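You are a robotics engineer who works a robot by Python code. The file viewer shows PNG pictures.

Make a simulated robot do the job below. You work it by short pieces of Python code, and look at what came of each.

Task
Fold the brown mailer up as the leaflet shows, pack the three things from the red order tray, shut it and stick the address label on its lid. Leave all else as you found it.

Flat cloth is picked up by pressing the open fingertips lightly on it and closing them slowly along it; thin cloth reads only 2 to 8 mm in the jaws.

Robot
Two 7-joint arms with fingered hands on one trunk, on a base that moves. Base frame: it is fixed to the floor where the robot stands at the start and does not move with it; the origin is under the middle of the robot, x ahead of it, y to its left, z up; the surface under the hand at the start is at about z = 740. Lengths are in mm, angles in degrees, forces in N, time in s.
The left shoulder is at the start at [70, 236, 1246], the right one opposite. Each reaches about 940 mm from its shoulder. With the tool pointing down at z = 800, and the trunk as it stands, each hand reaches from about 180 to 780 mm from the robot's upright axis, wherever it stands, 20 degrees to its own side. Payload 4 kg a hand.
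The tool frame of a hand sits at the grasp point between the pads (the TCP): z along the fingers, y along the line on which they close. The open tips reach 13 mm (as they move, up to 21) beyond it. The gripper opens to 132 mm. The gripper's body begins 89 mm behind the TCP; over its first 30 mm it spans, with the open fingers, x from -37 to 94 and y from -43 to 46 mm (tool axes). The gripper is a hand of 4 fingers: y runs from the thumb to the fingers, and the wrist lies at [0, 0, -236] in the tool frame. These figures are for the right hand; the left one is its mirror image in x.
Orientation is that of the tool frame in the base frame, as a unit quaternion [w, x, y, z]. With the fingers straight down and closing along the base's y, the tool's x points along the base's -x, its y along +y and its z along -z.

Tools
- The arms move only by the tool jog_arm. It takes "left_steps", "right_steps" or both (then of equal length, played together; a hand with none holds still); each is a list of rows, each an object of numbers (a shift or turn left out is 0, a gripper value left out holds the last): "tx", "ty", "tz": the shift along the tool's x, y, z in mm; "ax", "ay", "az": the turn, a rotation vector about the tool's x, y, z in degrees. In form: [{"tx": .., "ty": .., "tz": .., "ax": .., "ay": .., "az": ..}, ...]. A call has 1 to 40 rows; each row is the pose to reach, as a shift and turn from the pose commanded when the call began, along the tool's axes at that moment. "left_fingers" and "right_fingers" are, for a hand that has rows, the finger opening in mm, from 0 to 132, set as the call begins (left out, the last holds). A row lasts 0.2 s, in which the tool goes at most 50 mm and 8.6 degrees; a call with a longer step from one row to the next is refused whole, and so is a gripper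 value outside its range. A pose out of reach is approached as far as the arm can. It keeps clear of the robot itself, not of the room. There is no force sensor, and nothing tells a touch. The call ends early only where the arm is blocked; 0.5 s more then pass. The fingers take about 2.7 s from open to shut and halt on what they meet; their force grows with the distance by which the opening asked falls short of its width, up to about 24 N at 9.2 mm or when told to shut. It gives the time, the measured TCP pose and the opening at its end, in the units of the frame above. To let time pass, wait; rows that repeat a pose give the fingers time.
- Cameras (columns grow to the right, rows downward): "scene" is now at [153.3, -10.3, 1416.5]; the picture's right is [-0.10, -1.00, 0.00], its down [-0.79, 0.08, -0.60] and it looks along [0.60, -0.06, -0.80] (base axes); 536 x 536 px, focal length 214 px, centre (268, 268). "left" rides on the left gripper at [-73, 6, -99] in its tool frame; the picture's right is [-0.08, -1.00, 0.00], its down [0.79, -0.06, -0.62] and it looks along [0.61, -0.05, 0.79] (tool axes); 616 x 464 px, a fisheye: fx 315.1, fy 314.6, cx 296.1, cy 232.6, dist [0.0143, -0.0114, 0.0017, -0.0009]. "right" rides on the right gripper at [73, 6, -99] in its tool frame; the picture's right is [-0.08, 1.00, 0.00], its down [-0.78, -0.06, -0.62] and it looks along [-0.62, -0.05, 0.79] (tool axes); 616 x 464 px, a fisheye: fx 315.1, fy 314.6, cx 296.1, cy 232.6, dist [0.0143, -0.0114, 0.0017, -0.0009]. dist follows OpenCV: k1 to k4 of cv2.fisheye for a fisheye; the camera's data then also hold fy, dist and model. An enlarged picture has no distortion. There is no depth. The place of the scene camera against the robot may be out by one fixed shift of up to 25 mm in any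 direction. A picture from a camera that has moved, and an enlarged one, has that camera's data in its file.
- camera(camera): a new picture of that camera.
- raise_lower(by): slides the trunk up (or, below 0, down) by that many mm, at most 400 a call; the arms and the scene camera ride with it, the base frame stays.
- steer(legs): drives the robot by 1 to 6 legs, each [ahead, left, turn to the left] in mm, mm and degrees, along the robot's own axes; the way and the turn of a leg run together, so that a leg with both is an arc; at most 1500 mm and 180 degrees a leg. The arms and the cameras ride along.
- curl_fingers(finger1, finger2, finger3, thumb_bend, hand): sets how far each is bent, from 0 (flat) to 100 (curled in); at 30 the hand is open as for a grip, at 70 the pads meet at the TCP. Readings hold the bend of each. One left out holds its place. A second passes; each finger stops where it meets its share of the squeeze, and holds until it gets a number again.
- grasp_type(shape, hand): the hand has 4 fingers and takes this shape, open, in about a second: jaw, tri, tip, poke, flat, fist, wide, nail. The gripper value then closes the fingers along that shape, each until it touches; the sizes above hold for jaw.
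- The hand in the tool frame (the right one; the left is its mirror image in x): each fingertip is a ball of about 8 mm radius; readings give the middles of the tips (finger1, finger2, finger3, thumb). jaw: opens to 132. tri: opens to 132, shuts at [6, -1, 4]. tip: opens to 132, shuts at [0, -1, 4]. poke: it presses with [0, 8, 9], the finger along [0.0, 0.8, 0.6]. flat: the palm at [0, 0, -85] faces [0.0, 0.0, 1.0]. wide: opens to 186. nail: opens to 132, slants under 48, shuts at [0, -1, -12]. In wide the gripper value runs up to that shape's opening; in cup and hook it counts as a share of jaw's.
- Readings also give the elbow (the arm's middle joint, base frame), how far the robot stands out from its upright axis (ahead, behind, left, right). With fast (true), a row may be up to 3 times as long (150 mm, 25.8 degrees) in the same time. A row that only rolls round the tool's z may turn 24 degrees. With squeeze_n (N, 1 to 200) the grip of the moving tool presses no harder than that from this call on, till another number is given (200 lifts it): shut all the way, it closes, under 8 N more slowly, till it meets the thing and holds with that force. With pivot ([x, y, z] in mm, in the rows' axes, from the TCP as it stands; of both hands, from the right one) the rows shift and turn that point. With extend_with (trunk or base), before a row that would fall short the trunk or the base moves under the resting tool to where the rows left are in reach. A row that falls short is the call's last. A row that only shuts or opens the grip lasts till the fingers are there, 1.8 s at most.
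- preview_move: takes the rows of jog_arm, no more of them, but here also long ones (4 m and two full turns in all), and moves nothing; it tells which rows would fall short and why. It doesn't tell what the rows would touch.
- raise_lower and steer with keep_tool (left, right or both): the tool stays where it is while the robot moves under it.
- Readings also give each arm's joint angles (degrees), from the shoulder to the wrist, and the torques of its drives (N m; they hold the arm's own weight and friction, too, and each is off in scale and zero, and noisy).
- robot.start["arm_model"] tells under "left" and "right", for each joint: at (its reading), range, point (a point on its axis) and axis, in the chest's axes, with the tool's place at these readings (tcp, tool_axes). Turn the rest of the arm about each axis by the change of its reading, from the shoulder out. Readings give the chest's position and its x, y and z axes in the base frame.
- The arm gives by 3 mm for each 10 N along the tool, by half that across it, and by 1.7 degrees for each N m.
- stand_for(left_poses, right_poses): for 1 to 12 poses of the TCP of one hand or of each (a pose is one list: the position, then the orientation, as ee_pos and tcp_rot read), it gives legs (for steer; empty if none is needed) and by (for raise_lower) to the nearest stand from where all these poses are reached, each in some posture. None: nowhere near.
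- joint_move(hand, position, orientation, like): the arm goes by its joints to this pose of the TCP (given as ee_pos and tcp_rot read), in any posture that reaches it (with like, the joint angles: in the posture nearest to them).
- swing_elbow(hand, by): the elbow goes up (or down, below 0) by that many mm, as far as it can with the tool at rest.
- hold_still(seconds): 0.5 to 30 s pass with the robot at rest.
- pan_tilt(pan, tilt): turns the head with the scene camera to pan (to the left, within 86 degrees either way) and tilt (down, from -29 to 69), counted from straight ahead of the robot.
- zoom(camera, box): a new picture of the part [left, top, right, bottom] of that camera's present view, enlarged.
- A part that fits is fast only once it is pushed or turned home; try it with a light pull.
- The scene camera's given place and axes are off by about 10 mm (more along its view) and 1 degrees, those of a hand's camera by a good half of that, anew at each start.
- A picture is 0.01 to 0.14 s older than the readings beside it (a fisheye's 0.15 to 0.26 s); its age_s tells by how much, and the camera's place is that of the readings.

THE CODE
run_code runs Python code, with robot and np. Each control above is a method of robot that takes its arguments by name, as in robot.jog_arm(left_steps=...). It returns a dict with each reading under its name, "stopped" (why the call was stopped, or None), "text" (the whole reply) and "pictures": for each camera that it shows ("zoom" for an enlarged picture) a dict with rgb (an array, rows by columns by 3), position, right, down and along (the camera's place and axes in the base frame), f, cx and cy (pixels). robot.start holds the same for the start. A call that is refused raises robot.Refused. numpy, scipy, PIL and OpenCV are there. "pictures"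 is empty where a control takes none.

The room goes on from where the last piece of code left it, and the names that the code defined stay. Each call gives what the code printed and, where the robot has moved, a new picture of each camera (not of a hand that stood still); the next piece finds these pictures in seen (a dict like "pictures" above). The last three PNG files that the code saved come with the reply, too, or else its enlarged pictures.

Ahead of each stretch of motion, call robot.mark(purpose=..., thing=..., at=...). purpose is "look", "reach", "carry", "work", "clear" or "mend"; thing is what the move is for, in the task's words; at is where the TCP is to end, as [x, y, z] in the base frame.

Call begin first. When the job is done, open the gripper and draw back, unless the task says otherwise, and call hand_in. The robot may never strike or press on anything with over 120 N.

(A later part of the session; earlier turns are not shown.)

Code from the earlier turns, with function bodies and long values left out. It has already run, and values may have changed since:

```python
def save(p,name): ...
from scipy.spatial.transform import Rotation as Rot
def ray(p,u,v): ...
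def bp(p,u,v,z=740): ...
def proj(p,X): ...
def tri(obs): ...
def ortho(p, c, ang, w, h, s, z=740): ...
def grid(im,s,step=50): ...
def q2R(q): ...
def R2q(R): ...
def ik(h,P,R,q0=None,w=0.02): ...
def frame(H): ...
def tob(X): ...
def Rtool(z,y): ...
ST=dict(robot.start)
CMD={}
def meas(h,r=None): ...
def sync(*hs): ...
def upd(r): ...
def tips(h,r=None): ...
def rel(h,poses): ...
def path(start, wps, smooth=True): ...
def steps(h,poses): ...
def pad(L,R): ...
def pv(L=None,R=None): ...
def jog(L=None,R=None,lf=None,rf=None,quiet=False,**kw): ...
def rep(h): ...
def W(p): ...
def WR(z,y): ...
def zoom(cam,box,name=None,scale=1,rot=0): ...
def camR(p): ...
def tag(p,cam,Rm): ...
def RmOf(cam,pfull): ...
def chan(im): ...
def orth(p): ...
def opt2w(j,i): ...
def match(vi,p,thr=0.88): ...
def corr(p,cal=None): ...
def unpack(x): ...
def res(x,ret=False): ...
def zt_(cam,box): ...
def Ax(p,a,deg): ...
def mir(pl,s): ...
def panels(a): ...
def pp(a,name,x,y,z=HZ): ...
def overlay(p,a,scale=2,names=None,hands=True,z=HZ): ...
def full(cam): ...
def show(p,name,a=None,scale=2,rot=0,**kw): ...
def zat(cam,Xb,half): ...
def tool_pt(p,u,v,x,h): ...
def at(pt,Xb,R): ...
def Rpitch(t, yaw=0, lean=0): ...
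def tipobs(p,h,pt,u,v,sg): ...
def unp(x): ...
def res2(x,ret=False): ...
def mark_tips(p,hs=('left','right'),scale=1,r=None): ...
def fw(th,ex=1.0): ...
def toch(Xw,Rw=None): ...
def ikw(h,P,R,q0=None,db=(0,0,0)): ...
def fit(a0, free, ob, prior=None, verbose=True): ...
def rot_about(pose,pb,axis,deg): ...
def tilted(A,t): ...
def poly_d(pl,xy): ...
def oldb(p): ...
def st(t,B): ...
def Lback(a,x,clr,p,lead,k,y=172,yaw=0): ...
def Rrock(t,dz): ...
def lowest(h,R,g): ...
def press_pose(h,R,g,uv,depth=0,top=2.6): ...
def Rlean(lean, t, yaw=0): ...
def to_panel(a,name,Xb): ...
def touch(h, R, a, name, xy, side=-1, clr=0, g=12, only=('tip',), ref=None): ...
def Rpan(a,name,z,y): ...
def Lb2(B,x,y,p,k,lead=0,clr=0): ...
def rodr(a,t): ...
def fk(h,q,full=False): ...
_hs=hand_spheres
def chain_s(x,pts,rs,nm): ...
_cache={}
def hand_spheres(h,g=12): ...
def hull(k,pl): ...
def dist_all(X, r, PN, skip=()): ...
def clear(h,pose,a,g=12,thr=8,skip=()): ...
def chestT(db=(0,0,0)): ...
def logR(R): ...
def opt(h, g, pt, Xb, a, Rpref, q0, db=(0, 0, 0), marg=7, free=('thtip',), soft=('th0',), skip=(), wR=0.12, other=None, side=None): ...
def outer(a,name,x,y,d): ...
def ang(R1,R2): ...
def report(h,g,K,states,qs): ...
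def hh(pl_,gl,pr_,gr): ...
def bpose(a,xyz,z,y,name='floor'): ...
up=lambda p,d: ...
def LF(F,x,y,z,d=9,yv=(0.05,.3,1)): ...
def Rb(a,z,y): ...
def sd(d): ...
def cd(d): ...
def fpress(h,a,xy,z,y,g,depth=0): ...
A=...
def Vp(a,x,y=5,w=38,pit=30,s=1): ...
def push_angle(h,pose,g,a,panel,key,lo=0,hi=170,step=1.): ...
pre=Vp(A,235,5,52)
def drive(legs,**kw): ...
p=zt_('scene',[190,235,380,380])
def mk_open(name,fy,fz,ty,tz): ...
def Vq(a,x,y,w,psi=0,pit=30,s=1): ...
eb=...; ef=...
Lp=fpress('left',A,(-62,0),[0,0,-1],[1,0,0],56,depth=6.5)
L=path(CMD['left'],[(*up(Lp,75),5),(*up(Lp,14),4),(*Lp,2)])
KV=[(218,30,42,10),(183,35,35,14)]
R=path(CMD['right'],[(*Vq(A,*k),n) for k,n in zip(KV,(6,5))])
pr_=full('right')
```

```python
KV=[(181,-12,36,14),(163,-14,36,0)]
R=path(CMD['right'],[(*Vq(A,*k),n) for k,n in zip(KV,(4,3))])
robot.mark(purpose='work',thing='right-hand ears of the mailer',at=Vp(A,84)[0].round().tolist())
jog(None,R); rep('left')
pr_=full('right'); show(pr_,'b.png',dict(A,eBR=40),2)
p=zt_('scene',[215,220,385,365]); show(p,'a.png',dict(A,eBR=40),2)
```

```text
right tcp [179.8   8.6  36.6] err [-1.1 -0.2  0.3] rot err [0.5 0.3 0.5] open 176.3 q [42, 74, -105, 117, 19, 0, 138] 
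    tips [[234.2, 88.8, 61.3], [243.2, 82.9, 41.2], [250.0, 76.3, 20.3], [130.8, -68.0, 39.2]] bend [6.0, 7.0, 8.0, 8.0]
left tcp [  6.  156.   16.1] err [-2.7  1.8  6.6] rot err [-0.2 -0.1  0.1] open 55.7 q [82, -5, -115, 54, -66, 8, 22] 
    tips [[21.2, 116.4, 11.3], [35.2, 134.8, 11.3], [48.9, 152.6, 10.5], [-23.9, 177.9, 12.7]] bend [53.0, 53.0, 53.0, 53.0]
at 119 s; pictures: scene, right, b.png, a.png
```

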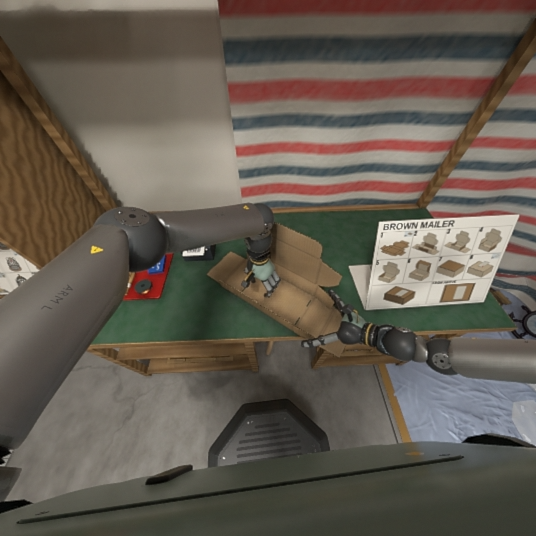

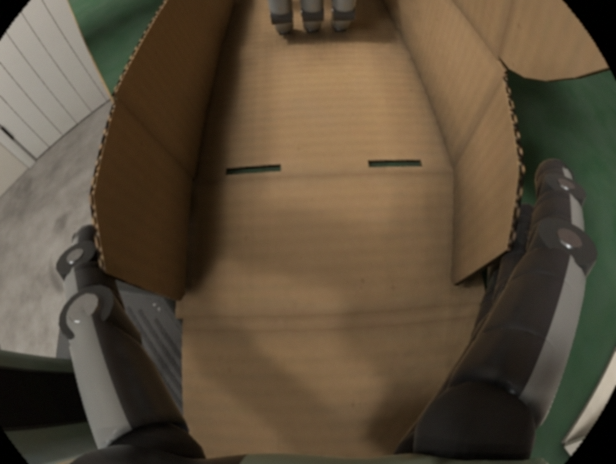

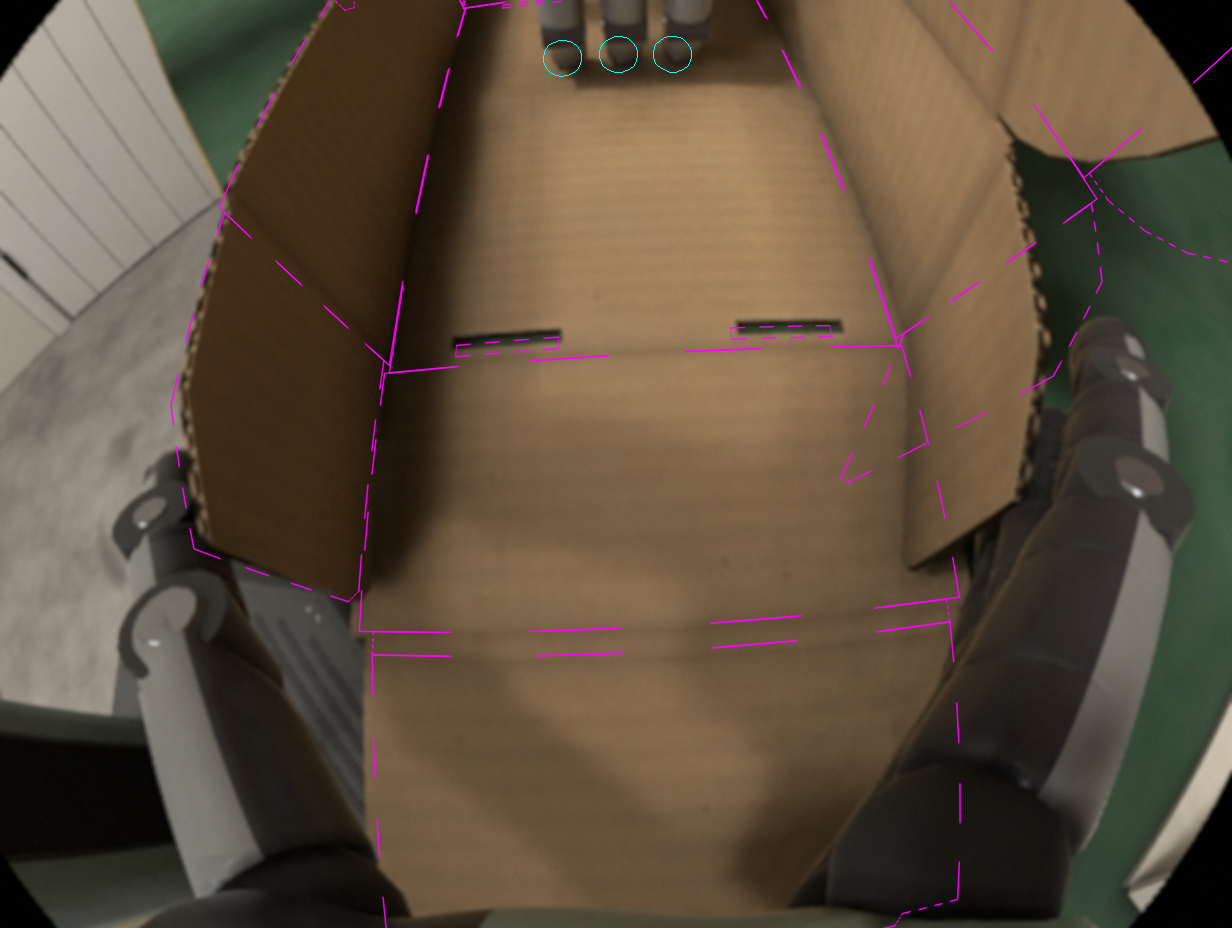

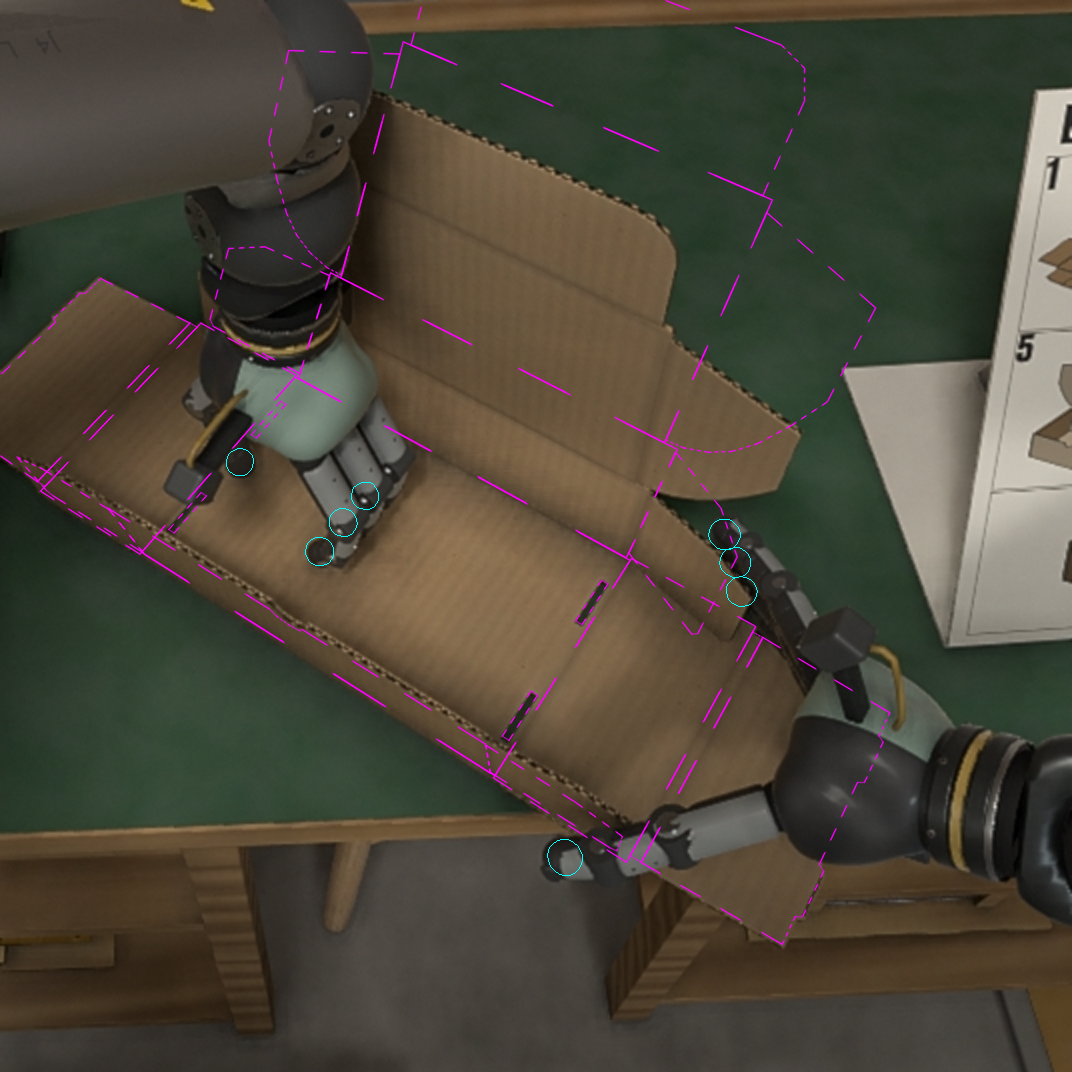

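```python
R=path(CMD['right'],[(*Vq(A,169,-8,25,0),2)])
print(clear('right',R[-1],A,'o8',8))
jog(None,R,quiet=True)
upd(robot.grasp_type(shape='tip',hand='right')); rep('right'); print(ST['right_fingertips']); rep('left')
pr_=full('right'); show(pr_,'b.png',dict(A,eBR=25,B=80,F=85,eFR=20),2)
p=zt_('scene',[215,220,385,365]); show(p,'a.png',dict(A,eBR=25,B=80,F=85,eFR=20),2)
```

```text
{'eFR': ('th0', -4), 'eBR': ('f2tip', -7), 'SR': ('f30', 3), 'rR': ('f30', 5), 'IR': ('f30', 5), 'table': ('f3tip', 1)}
right tcp [187.5   9.2  26.1] err [-1.8 -0.8  0.8] rot err [0.5 0.2 0.5] open 131.8 q [41, 73, -105, 114, 20, 2, 138] 
    tips [[245.3, 92.0, 52.1], [230.0, 74.3, 24.4], [267.3, 79.1, 13.1], [139.7, -52.2, 24.7]] bend [3.0, 27.0, 0.0, 24.0]
[[23.2, 101.1, -10.8], [0.2, 77.6, 4.5], [-23.2, 103.4, -13.6], [0.3, -77.8, 2.7]]
left tcp [  5.6 156.2  16.3] err [-3.   2.1  6.8] rot err [-0.3 -0.3  0. ] open 56.5 q [82, -5, -115, 54, -66, 8, 22] 
    tips [[20.8, 116.6, 11.6], [34.9, 135.0, 11.6], [48.6, 152.8, 10.9], [-24.9, 178.5, 11.7]] bend [53.0, 53.0, 53.0, 53.0]
at 121 s; pictures: scene, right, b.png, a.png
```

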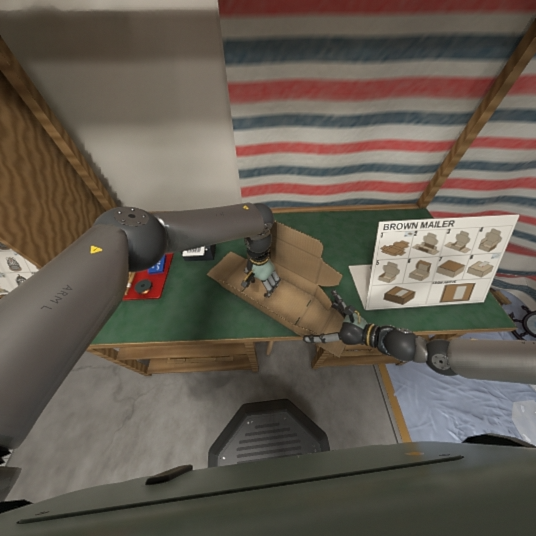

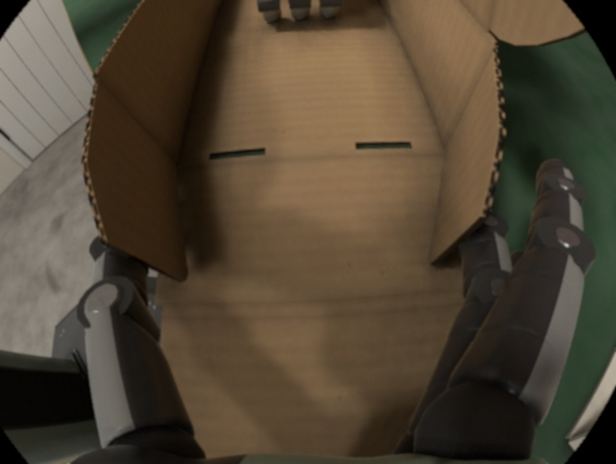

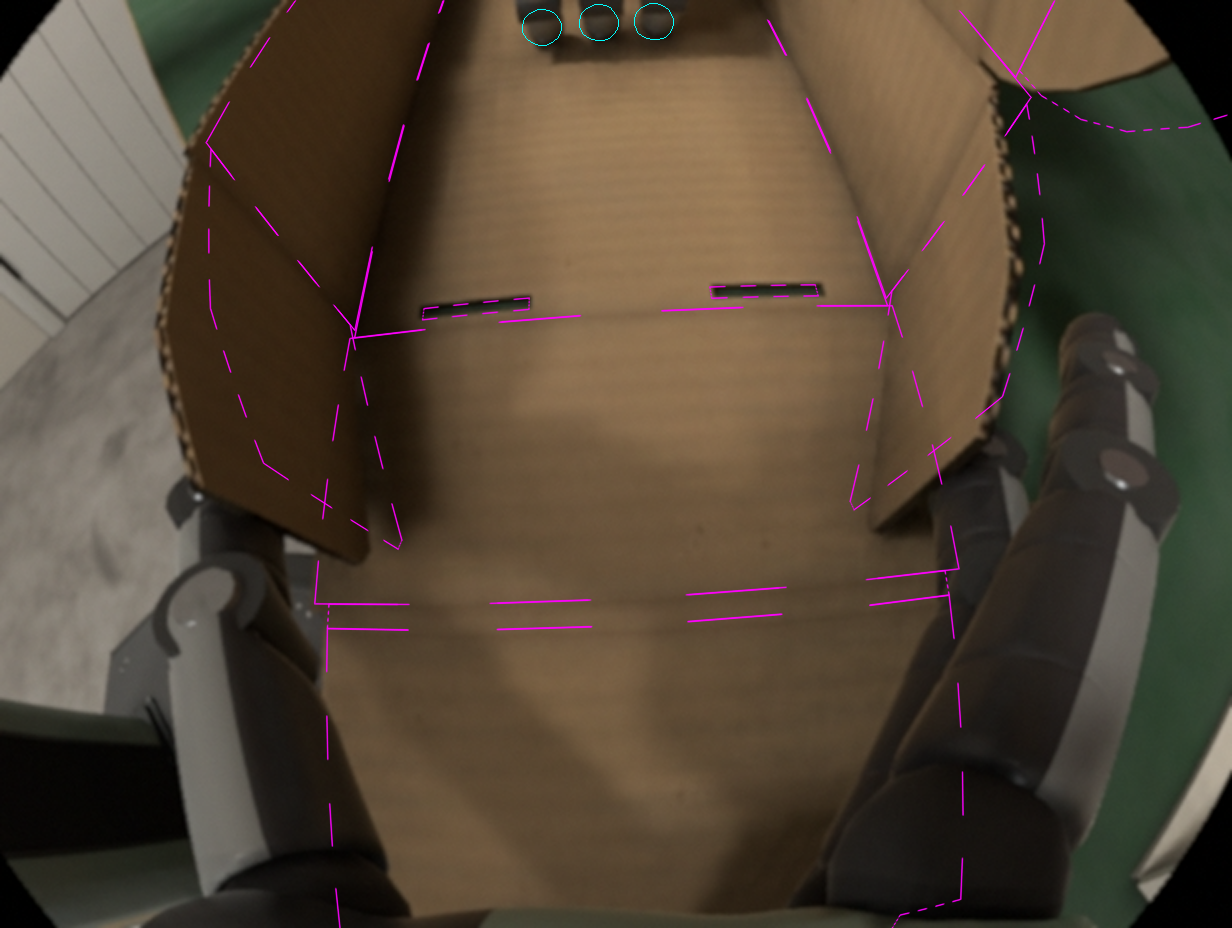

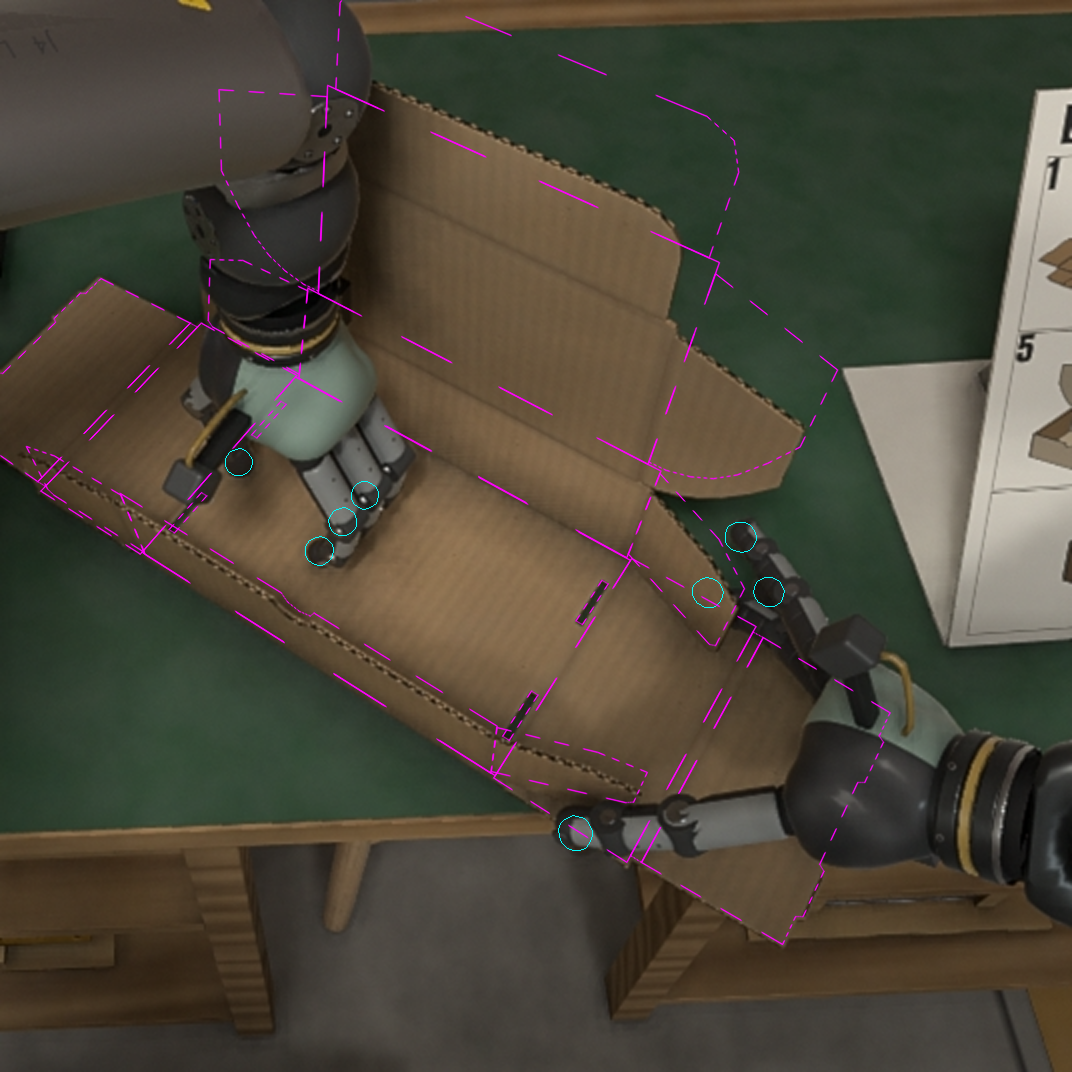

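```python
R=path(CMD['right'],[(*Vq(A,160,-1,26,0),5)])
jog(None,R,rf=84,squeeze_n=14); print(ST['right_fingertips']); rep('left')
aa=dict(A,eBR=45,B=88,F=82,eFR=43)
pr_=full('right'); show(pr_,'b.png',aa,2)
p=zt_('scene',[215,220,385,365]); show(p,'a.png',aa,2)
```

```text
right tcp [184.1  20.7  26.9] err [-2.1 -0.3  0.6] rot err [0.6 0.1 0.3] open 97.7 q [44, 72, -108, 114, 19, 2, 140] 
    tips [[231.5, 97.8, 49.5], [211.9, 67.4, 24.3], [251.0, 85.5, 9.3], [146.4, -23.4, 24.1]] bend [13.0, 42.0, 13.0, 40.0]
[[22.8, 90.4, -4.3], [0.0, 54.1, 6.1], [-23.5, 91.7, -4.5], [0.0, -57.9, 4.9]]
left tcp [  6.  156.1  15.9] err [-2.6  1.9  6.4] rot err [-0.4 -0.5  0. ] open 57.4 q [82, -5, -115, 54, -65, 8, 22] 
    tips [[21.2, 116.4, 11.3], [35.8, 133.5, 11.5], [48.9, 152.6, 10.6], [-24.7, 178.8, 12.9]] bend [53.0, 52.0, 53.0, 52.0]
at 124 s; pictures: scene, right, b.png, a.png
```

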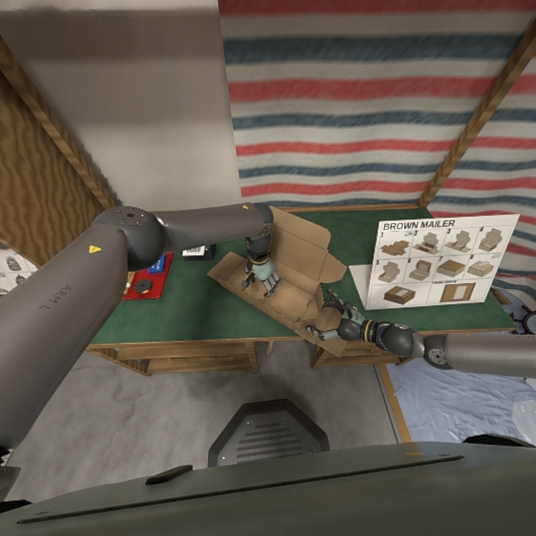

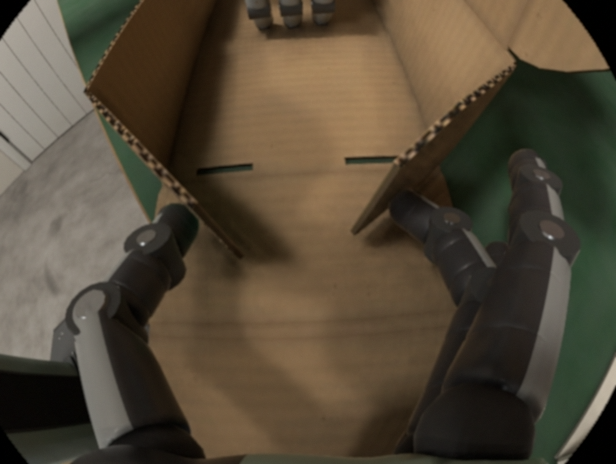

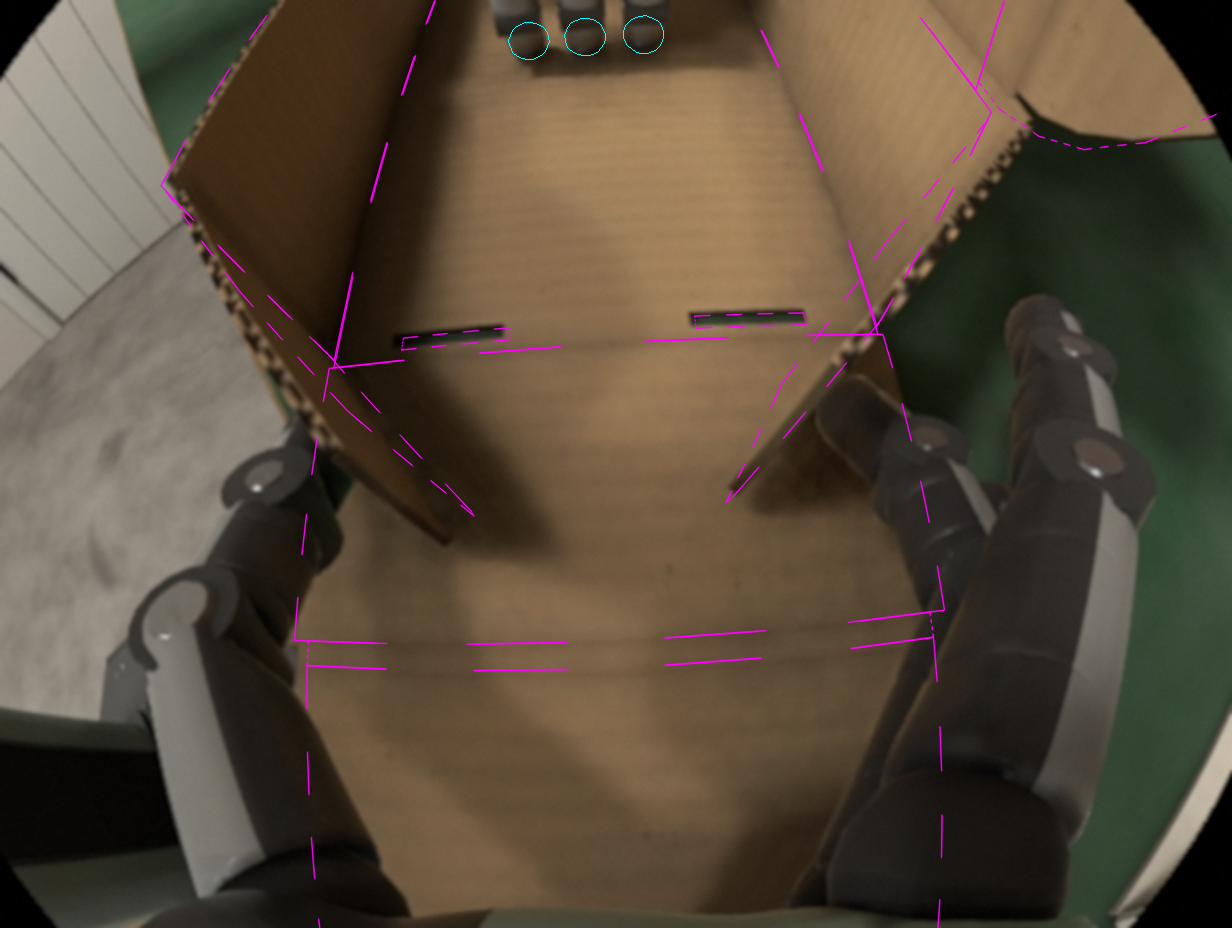

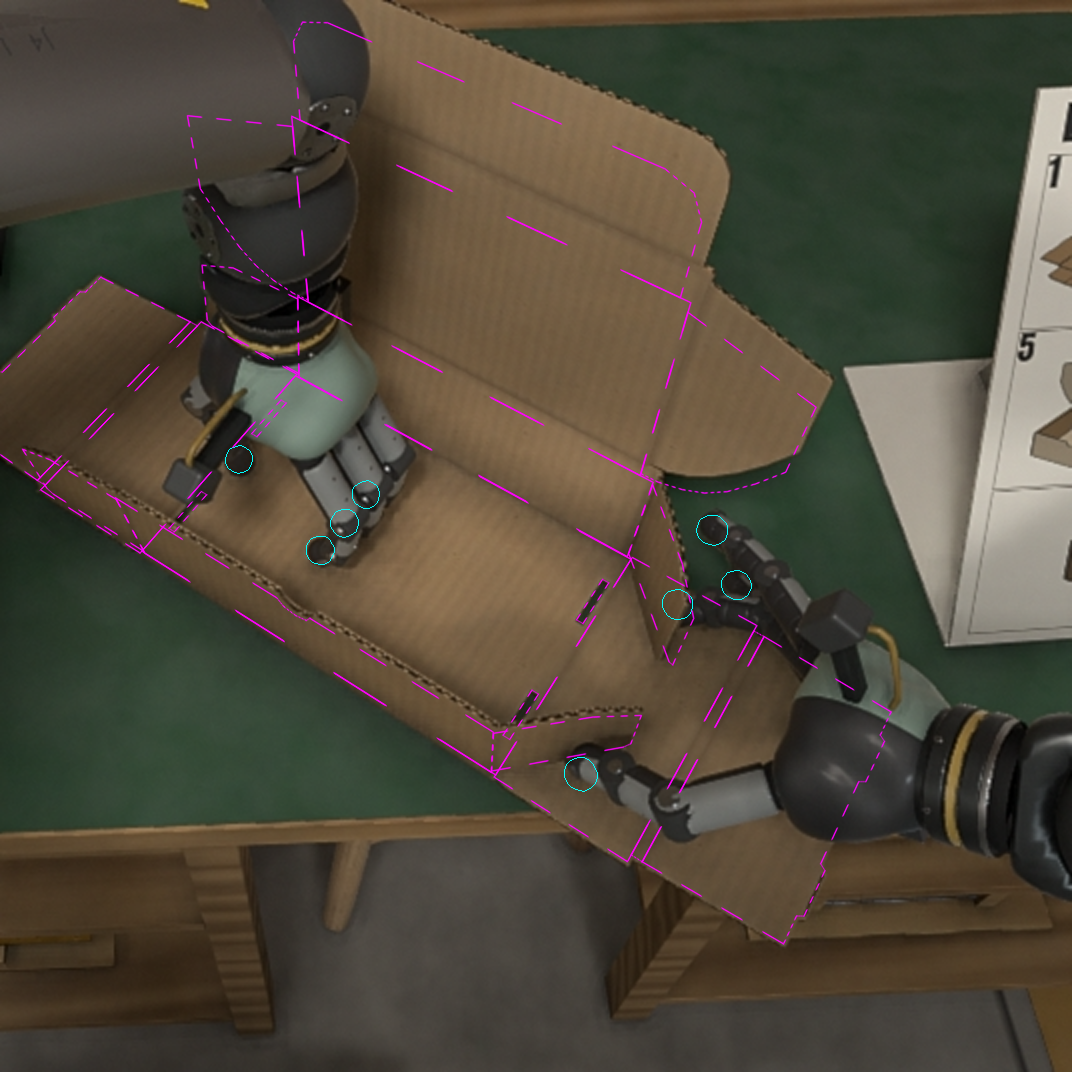

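```python
R=path(CMD['right'],[(*Vq(A,146,1,33,0),4)])
jog(None,R,rf=56,quiet=True)
upd(robot.curl_fingers(finger1=0,finger2=55,finger3=0,thumb_bend=54,hand='right')); rep('right'); print(ST['right_fingertips'])
aa=dict(A,eBR=70,B=80,F=82,eFR=68)
pr_=full('right'); show(pr_,'b.png',aa,2)
p=zt_('scene',[215,220,385,365]); show(p,'a.png',aa,2)
```

```text
right tcp [175.7  30.8  34.4] err [-0.5 -0.2  1.1] rot err [0.5 0.3 0.5] open 122.2 q [46, 72, -106, 114, 18, 0, 140] 
    tips [[231.2, 112.5, 58.6], [191.2, 59.7, 32.2], [251.4, 101.1, 19.8], [151.9, 4.5, 31.9]] bend [3.0, 55.0, 2.0, 55.0]
[[22.4, 98.8, -8.8], [0.2, 32.5, 5.1], [-22.7, 101.4, -9.7], [-0.2, -35.2, 4.4]]
at 127 s; pictures: scene, right, b.png, a.png
```

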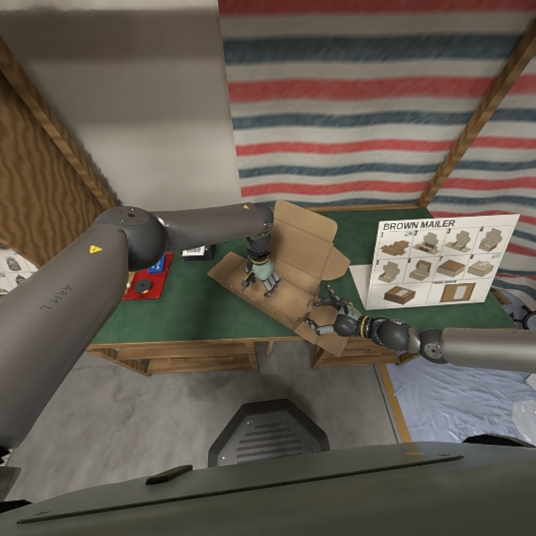

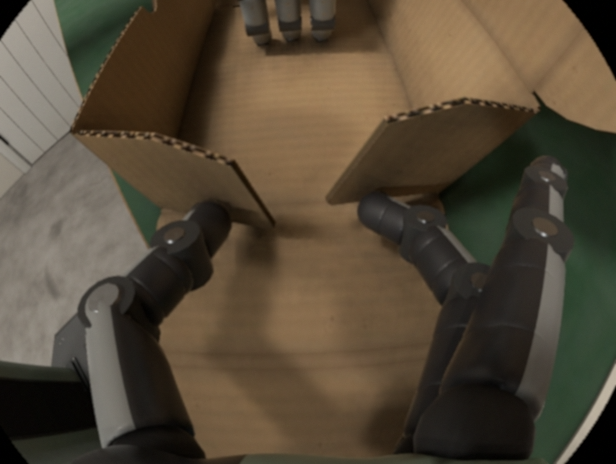

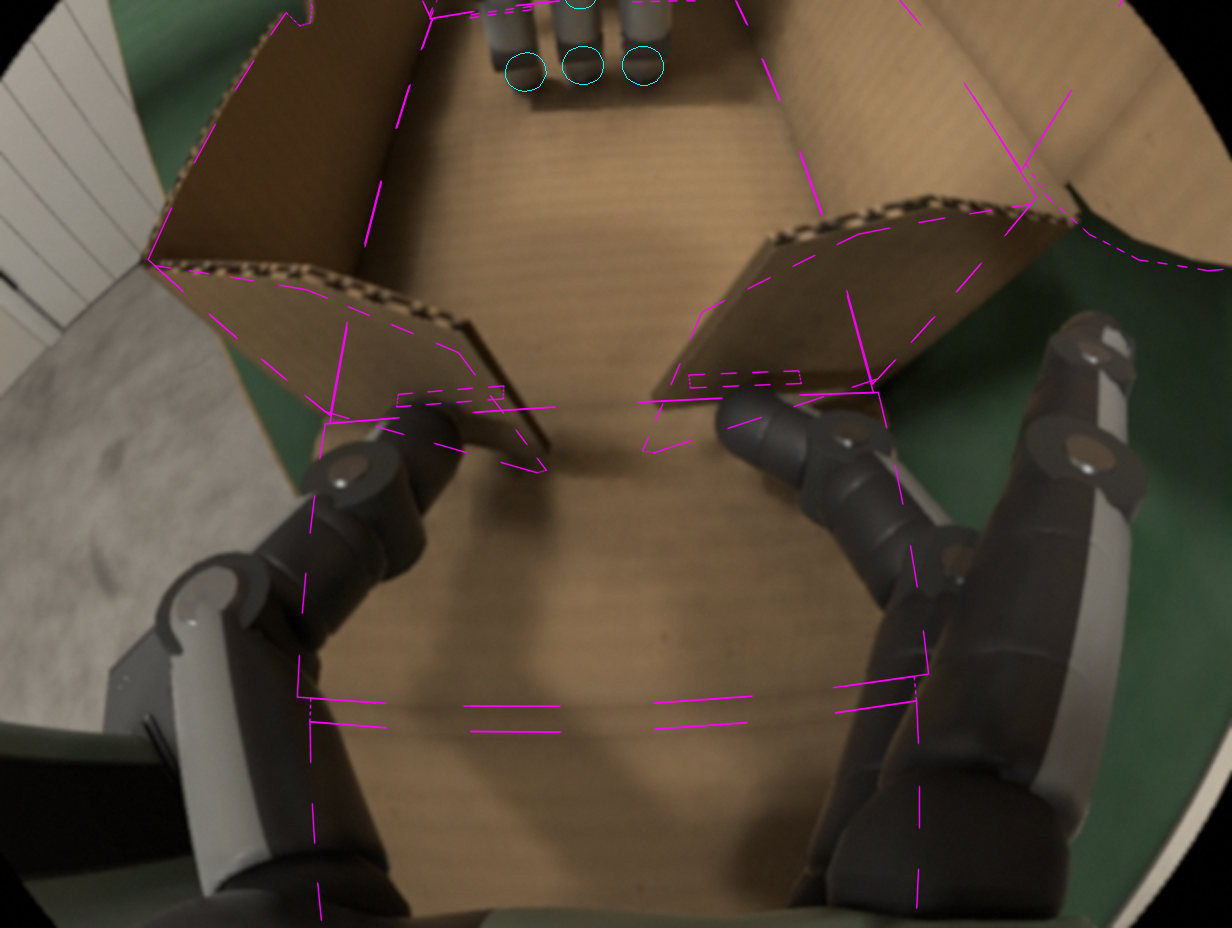

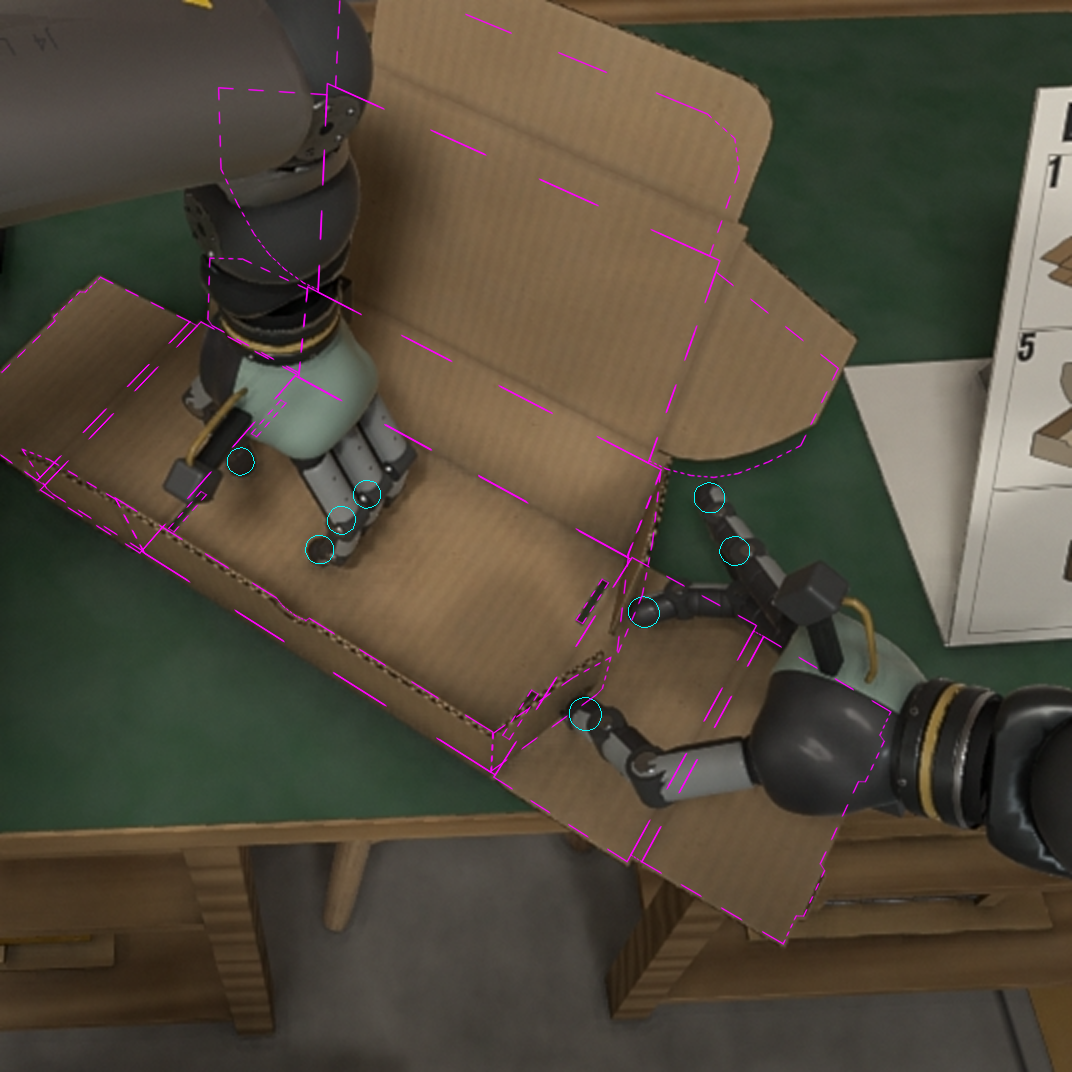

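```python
upd(robot.curl_fingers(finger1=52,hand='right'))
R=path(CMD['right'],[(*Vq(A,122,1,37,0),3),(*Vq(A,92,1,37,0),4)])
jog(None,R); print(ST['right_fingertips']); rep('left')
aa=dict(A,eBR=130,B=66,F=77,eFR=130)
pr_=full('right'); show(pr_,'b.png',aa,2)
p=zt_('scene',[215,220,385,365]); show(p,'a.png',aa,2)
```

```text
right tcp [132.5  61.8  38.3] err [-0.4 -1.4  1. ] rot err [ 0.3  0.1 -0.2] open 81.3 q [47, 65, -104, 113, 14, -6, 143] 
    tips [[151.8, 122.0, 54.6], [148.6, 89.0, 37.1], [213.2, 131.3, 25.0], [109.7, 35.1, 37.3]] bend [38.0, 56.0, 0.0, 55.0]
[[24.2, 59.9, 9.9], [0.5, 31.5, 3.6], [-23.3, 104.0, -13.3], [0.4, -35.0, 2.4]]
left tcp [  6.9 158.   15.9] err [-1.7  3.8  6.4] rot err [-0.1 -0.5  0.3] open 56.0 q [82, -5, -115, 54, -66, 8, 22] 
    tips [[22.3, 118.4, 11.1], [36.0, 137.9, 11.6], [48.9, 155.9, 11.2], [-23.6, 180.4, 12.2]] bend [53.0, 53.0, 53.0, 53.0]
at 130 s; pictures: scene, right, b.png, a.png
```

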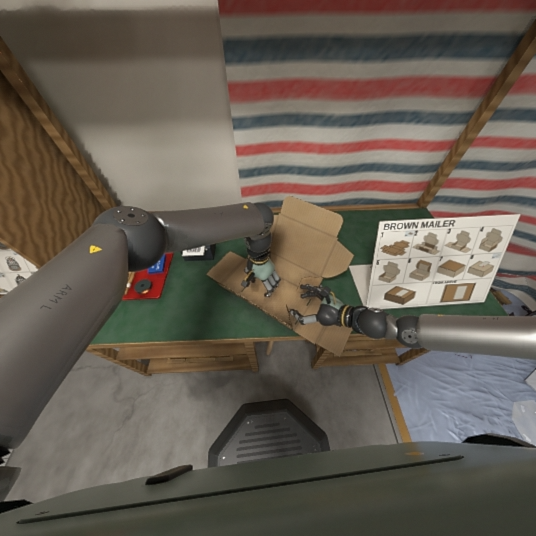

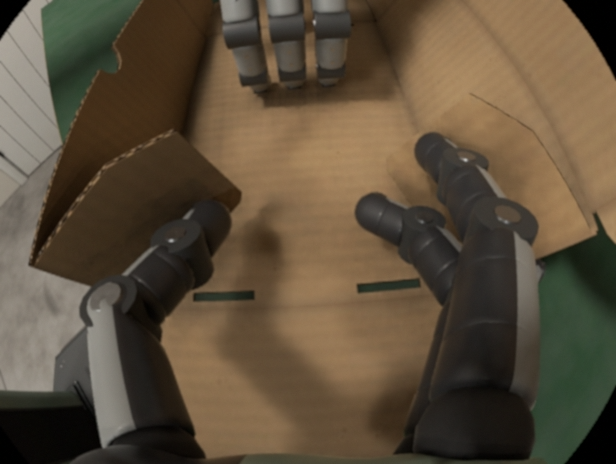

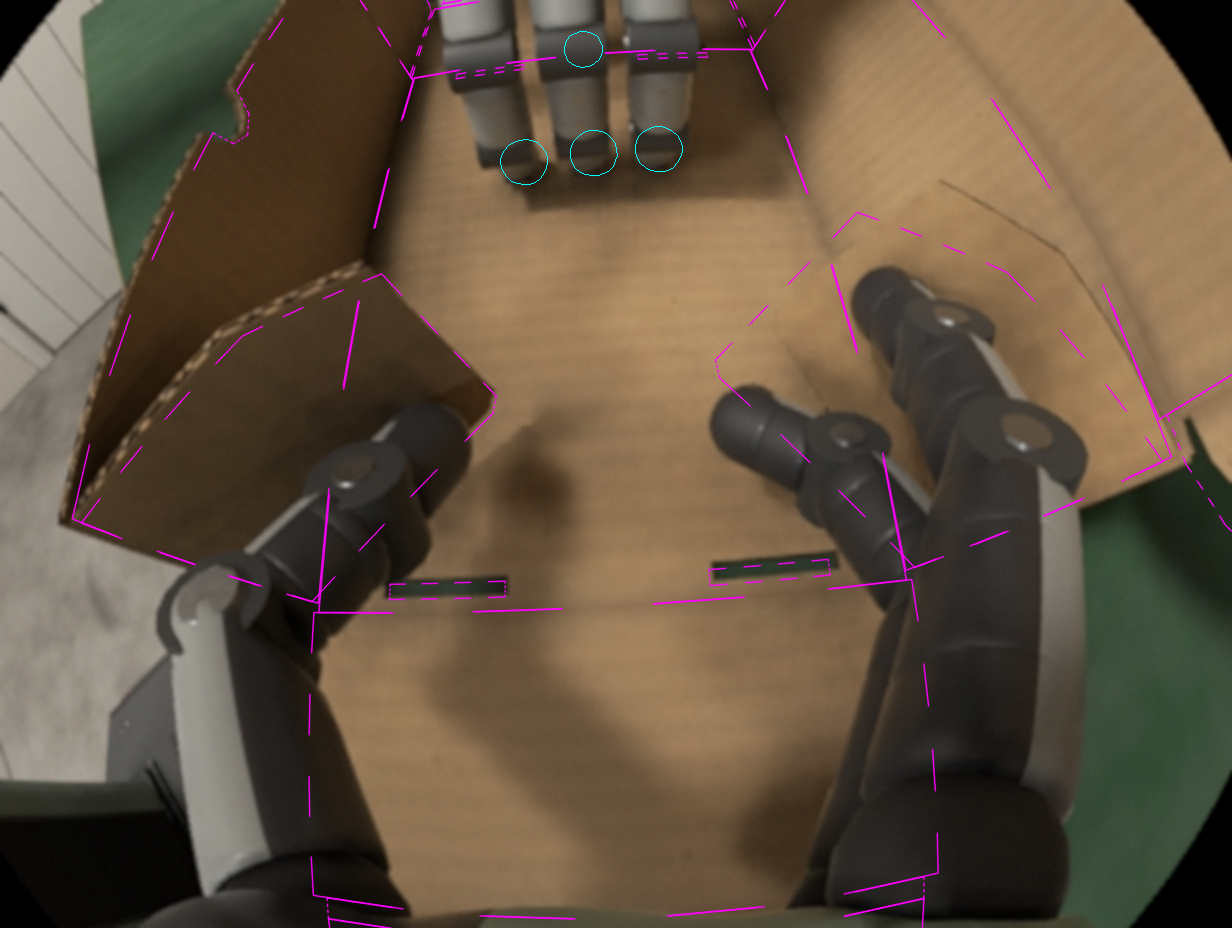

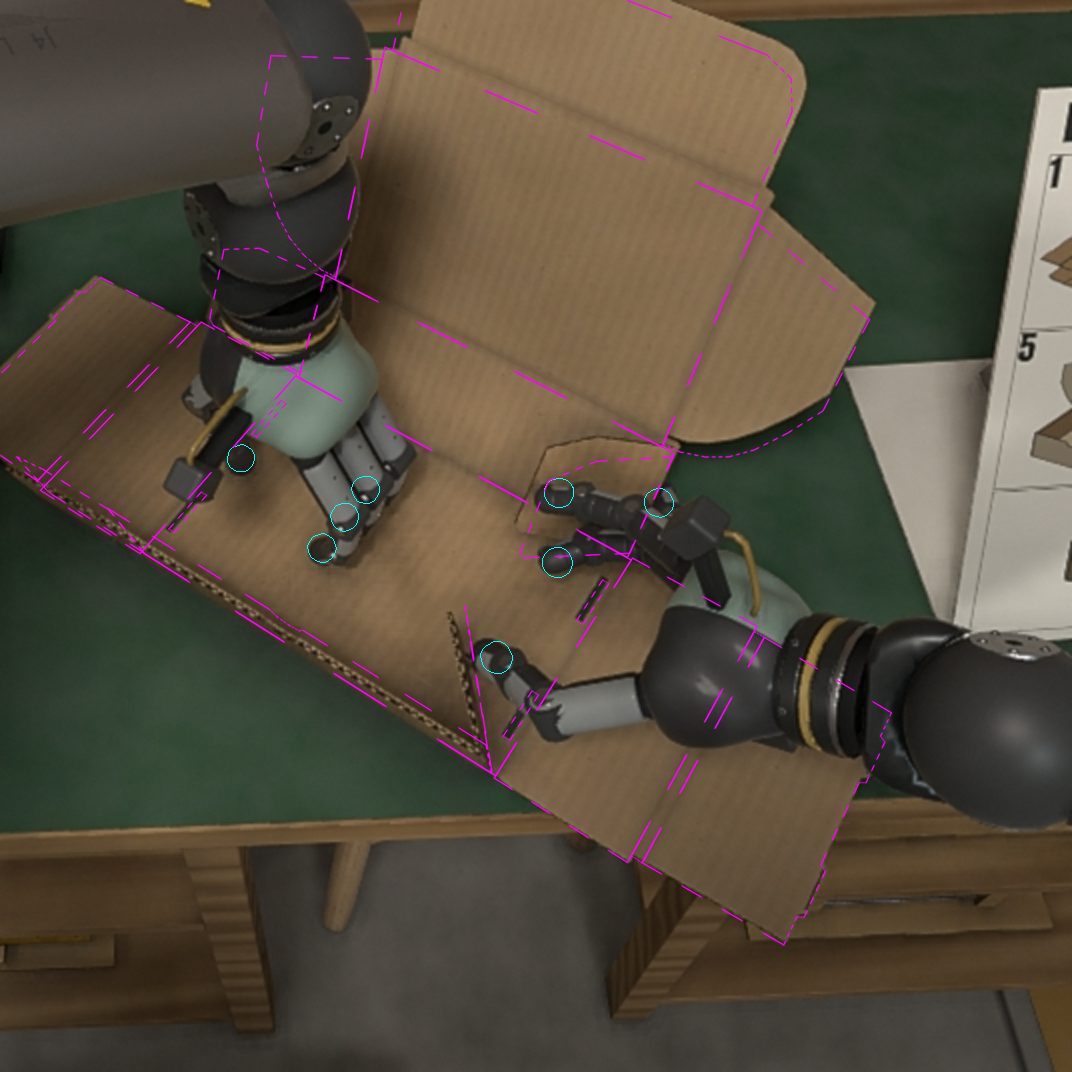

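```python
aa=fit(aa,['F','B','eFR','eBR'],[(p,2,'eBR',186.5,134,548,448),(p,2,'eBR',162,146.5,598,437),(p,2,'eBR',114.5,149,681,446),(p,2,'eFR',186.5,-133,450,612),(pr_,2,'eBR',186.5,134,941,180),(pr_,2,'eBR',162,146.5,1061,251),(pr_,2,'eFR',186.5,-133,360,262),(pr_,2,'eFR',162,-145.5,217,333),(pr_,2,'eFR',114.5,-148.5,64,521)])
print(to_panel(aa,'eFR',tob(tips('right')[3])).round(1),to_panel(aa,'eBR',tob(tips('right')[0])).round(1))
print(to_panel(aa,'floor',tob(tips('right')[3])).round(1), to_panel(aa,'floor',pp(dict(aa,eFR=148),'eFR',168,-103,-9)).round(1))
```

```text
{'F': 74.2, 'B': 57.3, 'eFR': 133.7, 'eBR': 142.1} res [1.2, 0.9, 2.2, 1.0, 1.9, 2.0, 1.9, 1.0, 2.0]
[166.6 -99.1 -14.6] [174.  111.5  -5.9]
[ 90.1 -35.3  37. ] [ 74.7 -47.5  37.6]
at 130 s; pictures: none, as the robot has not moved
```

```python
R=path(CMD['right'],[(*Vq(A,85,-10,37,0),2),(*Vq(A,85,-10,37,0),2),(*Vq(A,130,-2,38,0),4),(*Vq(A,185,0,50,0),4)],smooth=False)
jog(None,R); 
aa=dict(A,eBR=82,B=62,F=77,eFR=82)
pr_=full('right'); show(pr_,'b.png',aa,2)
p=zt_('scene',[215,220,385,365]); show(p,'a.png',aa,2)
```

```text
right tcp [203.8   6.9  50.4] err [-3.1 -0.   0.1] rot err [0.5 0.3 0.5] open 59.4 q [44, 78, -107, 118, 18, 3, 139] 
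    tips [[206.8, 47.7, 64.6], [220.6, 35.3, 48.0], [282.5, 77.1, 36.7], [180.7, -19.9, 48.6]] bend [52.0, 55.0, 0.0, 54.0]
at 133 s; pictures: scene, right, b.png, a.png
```

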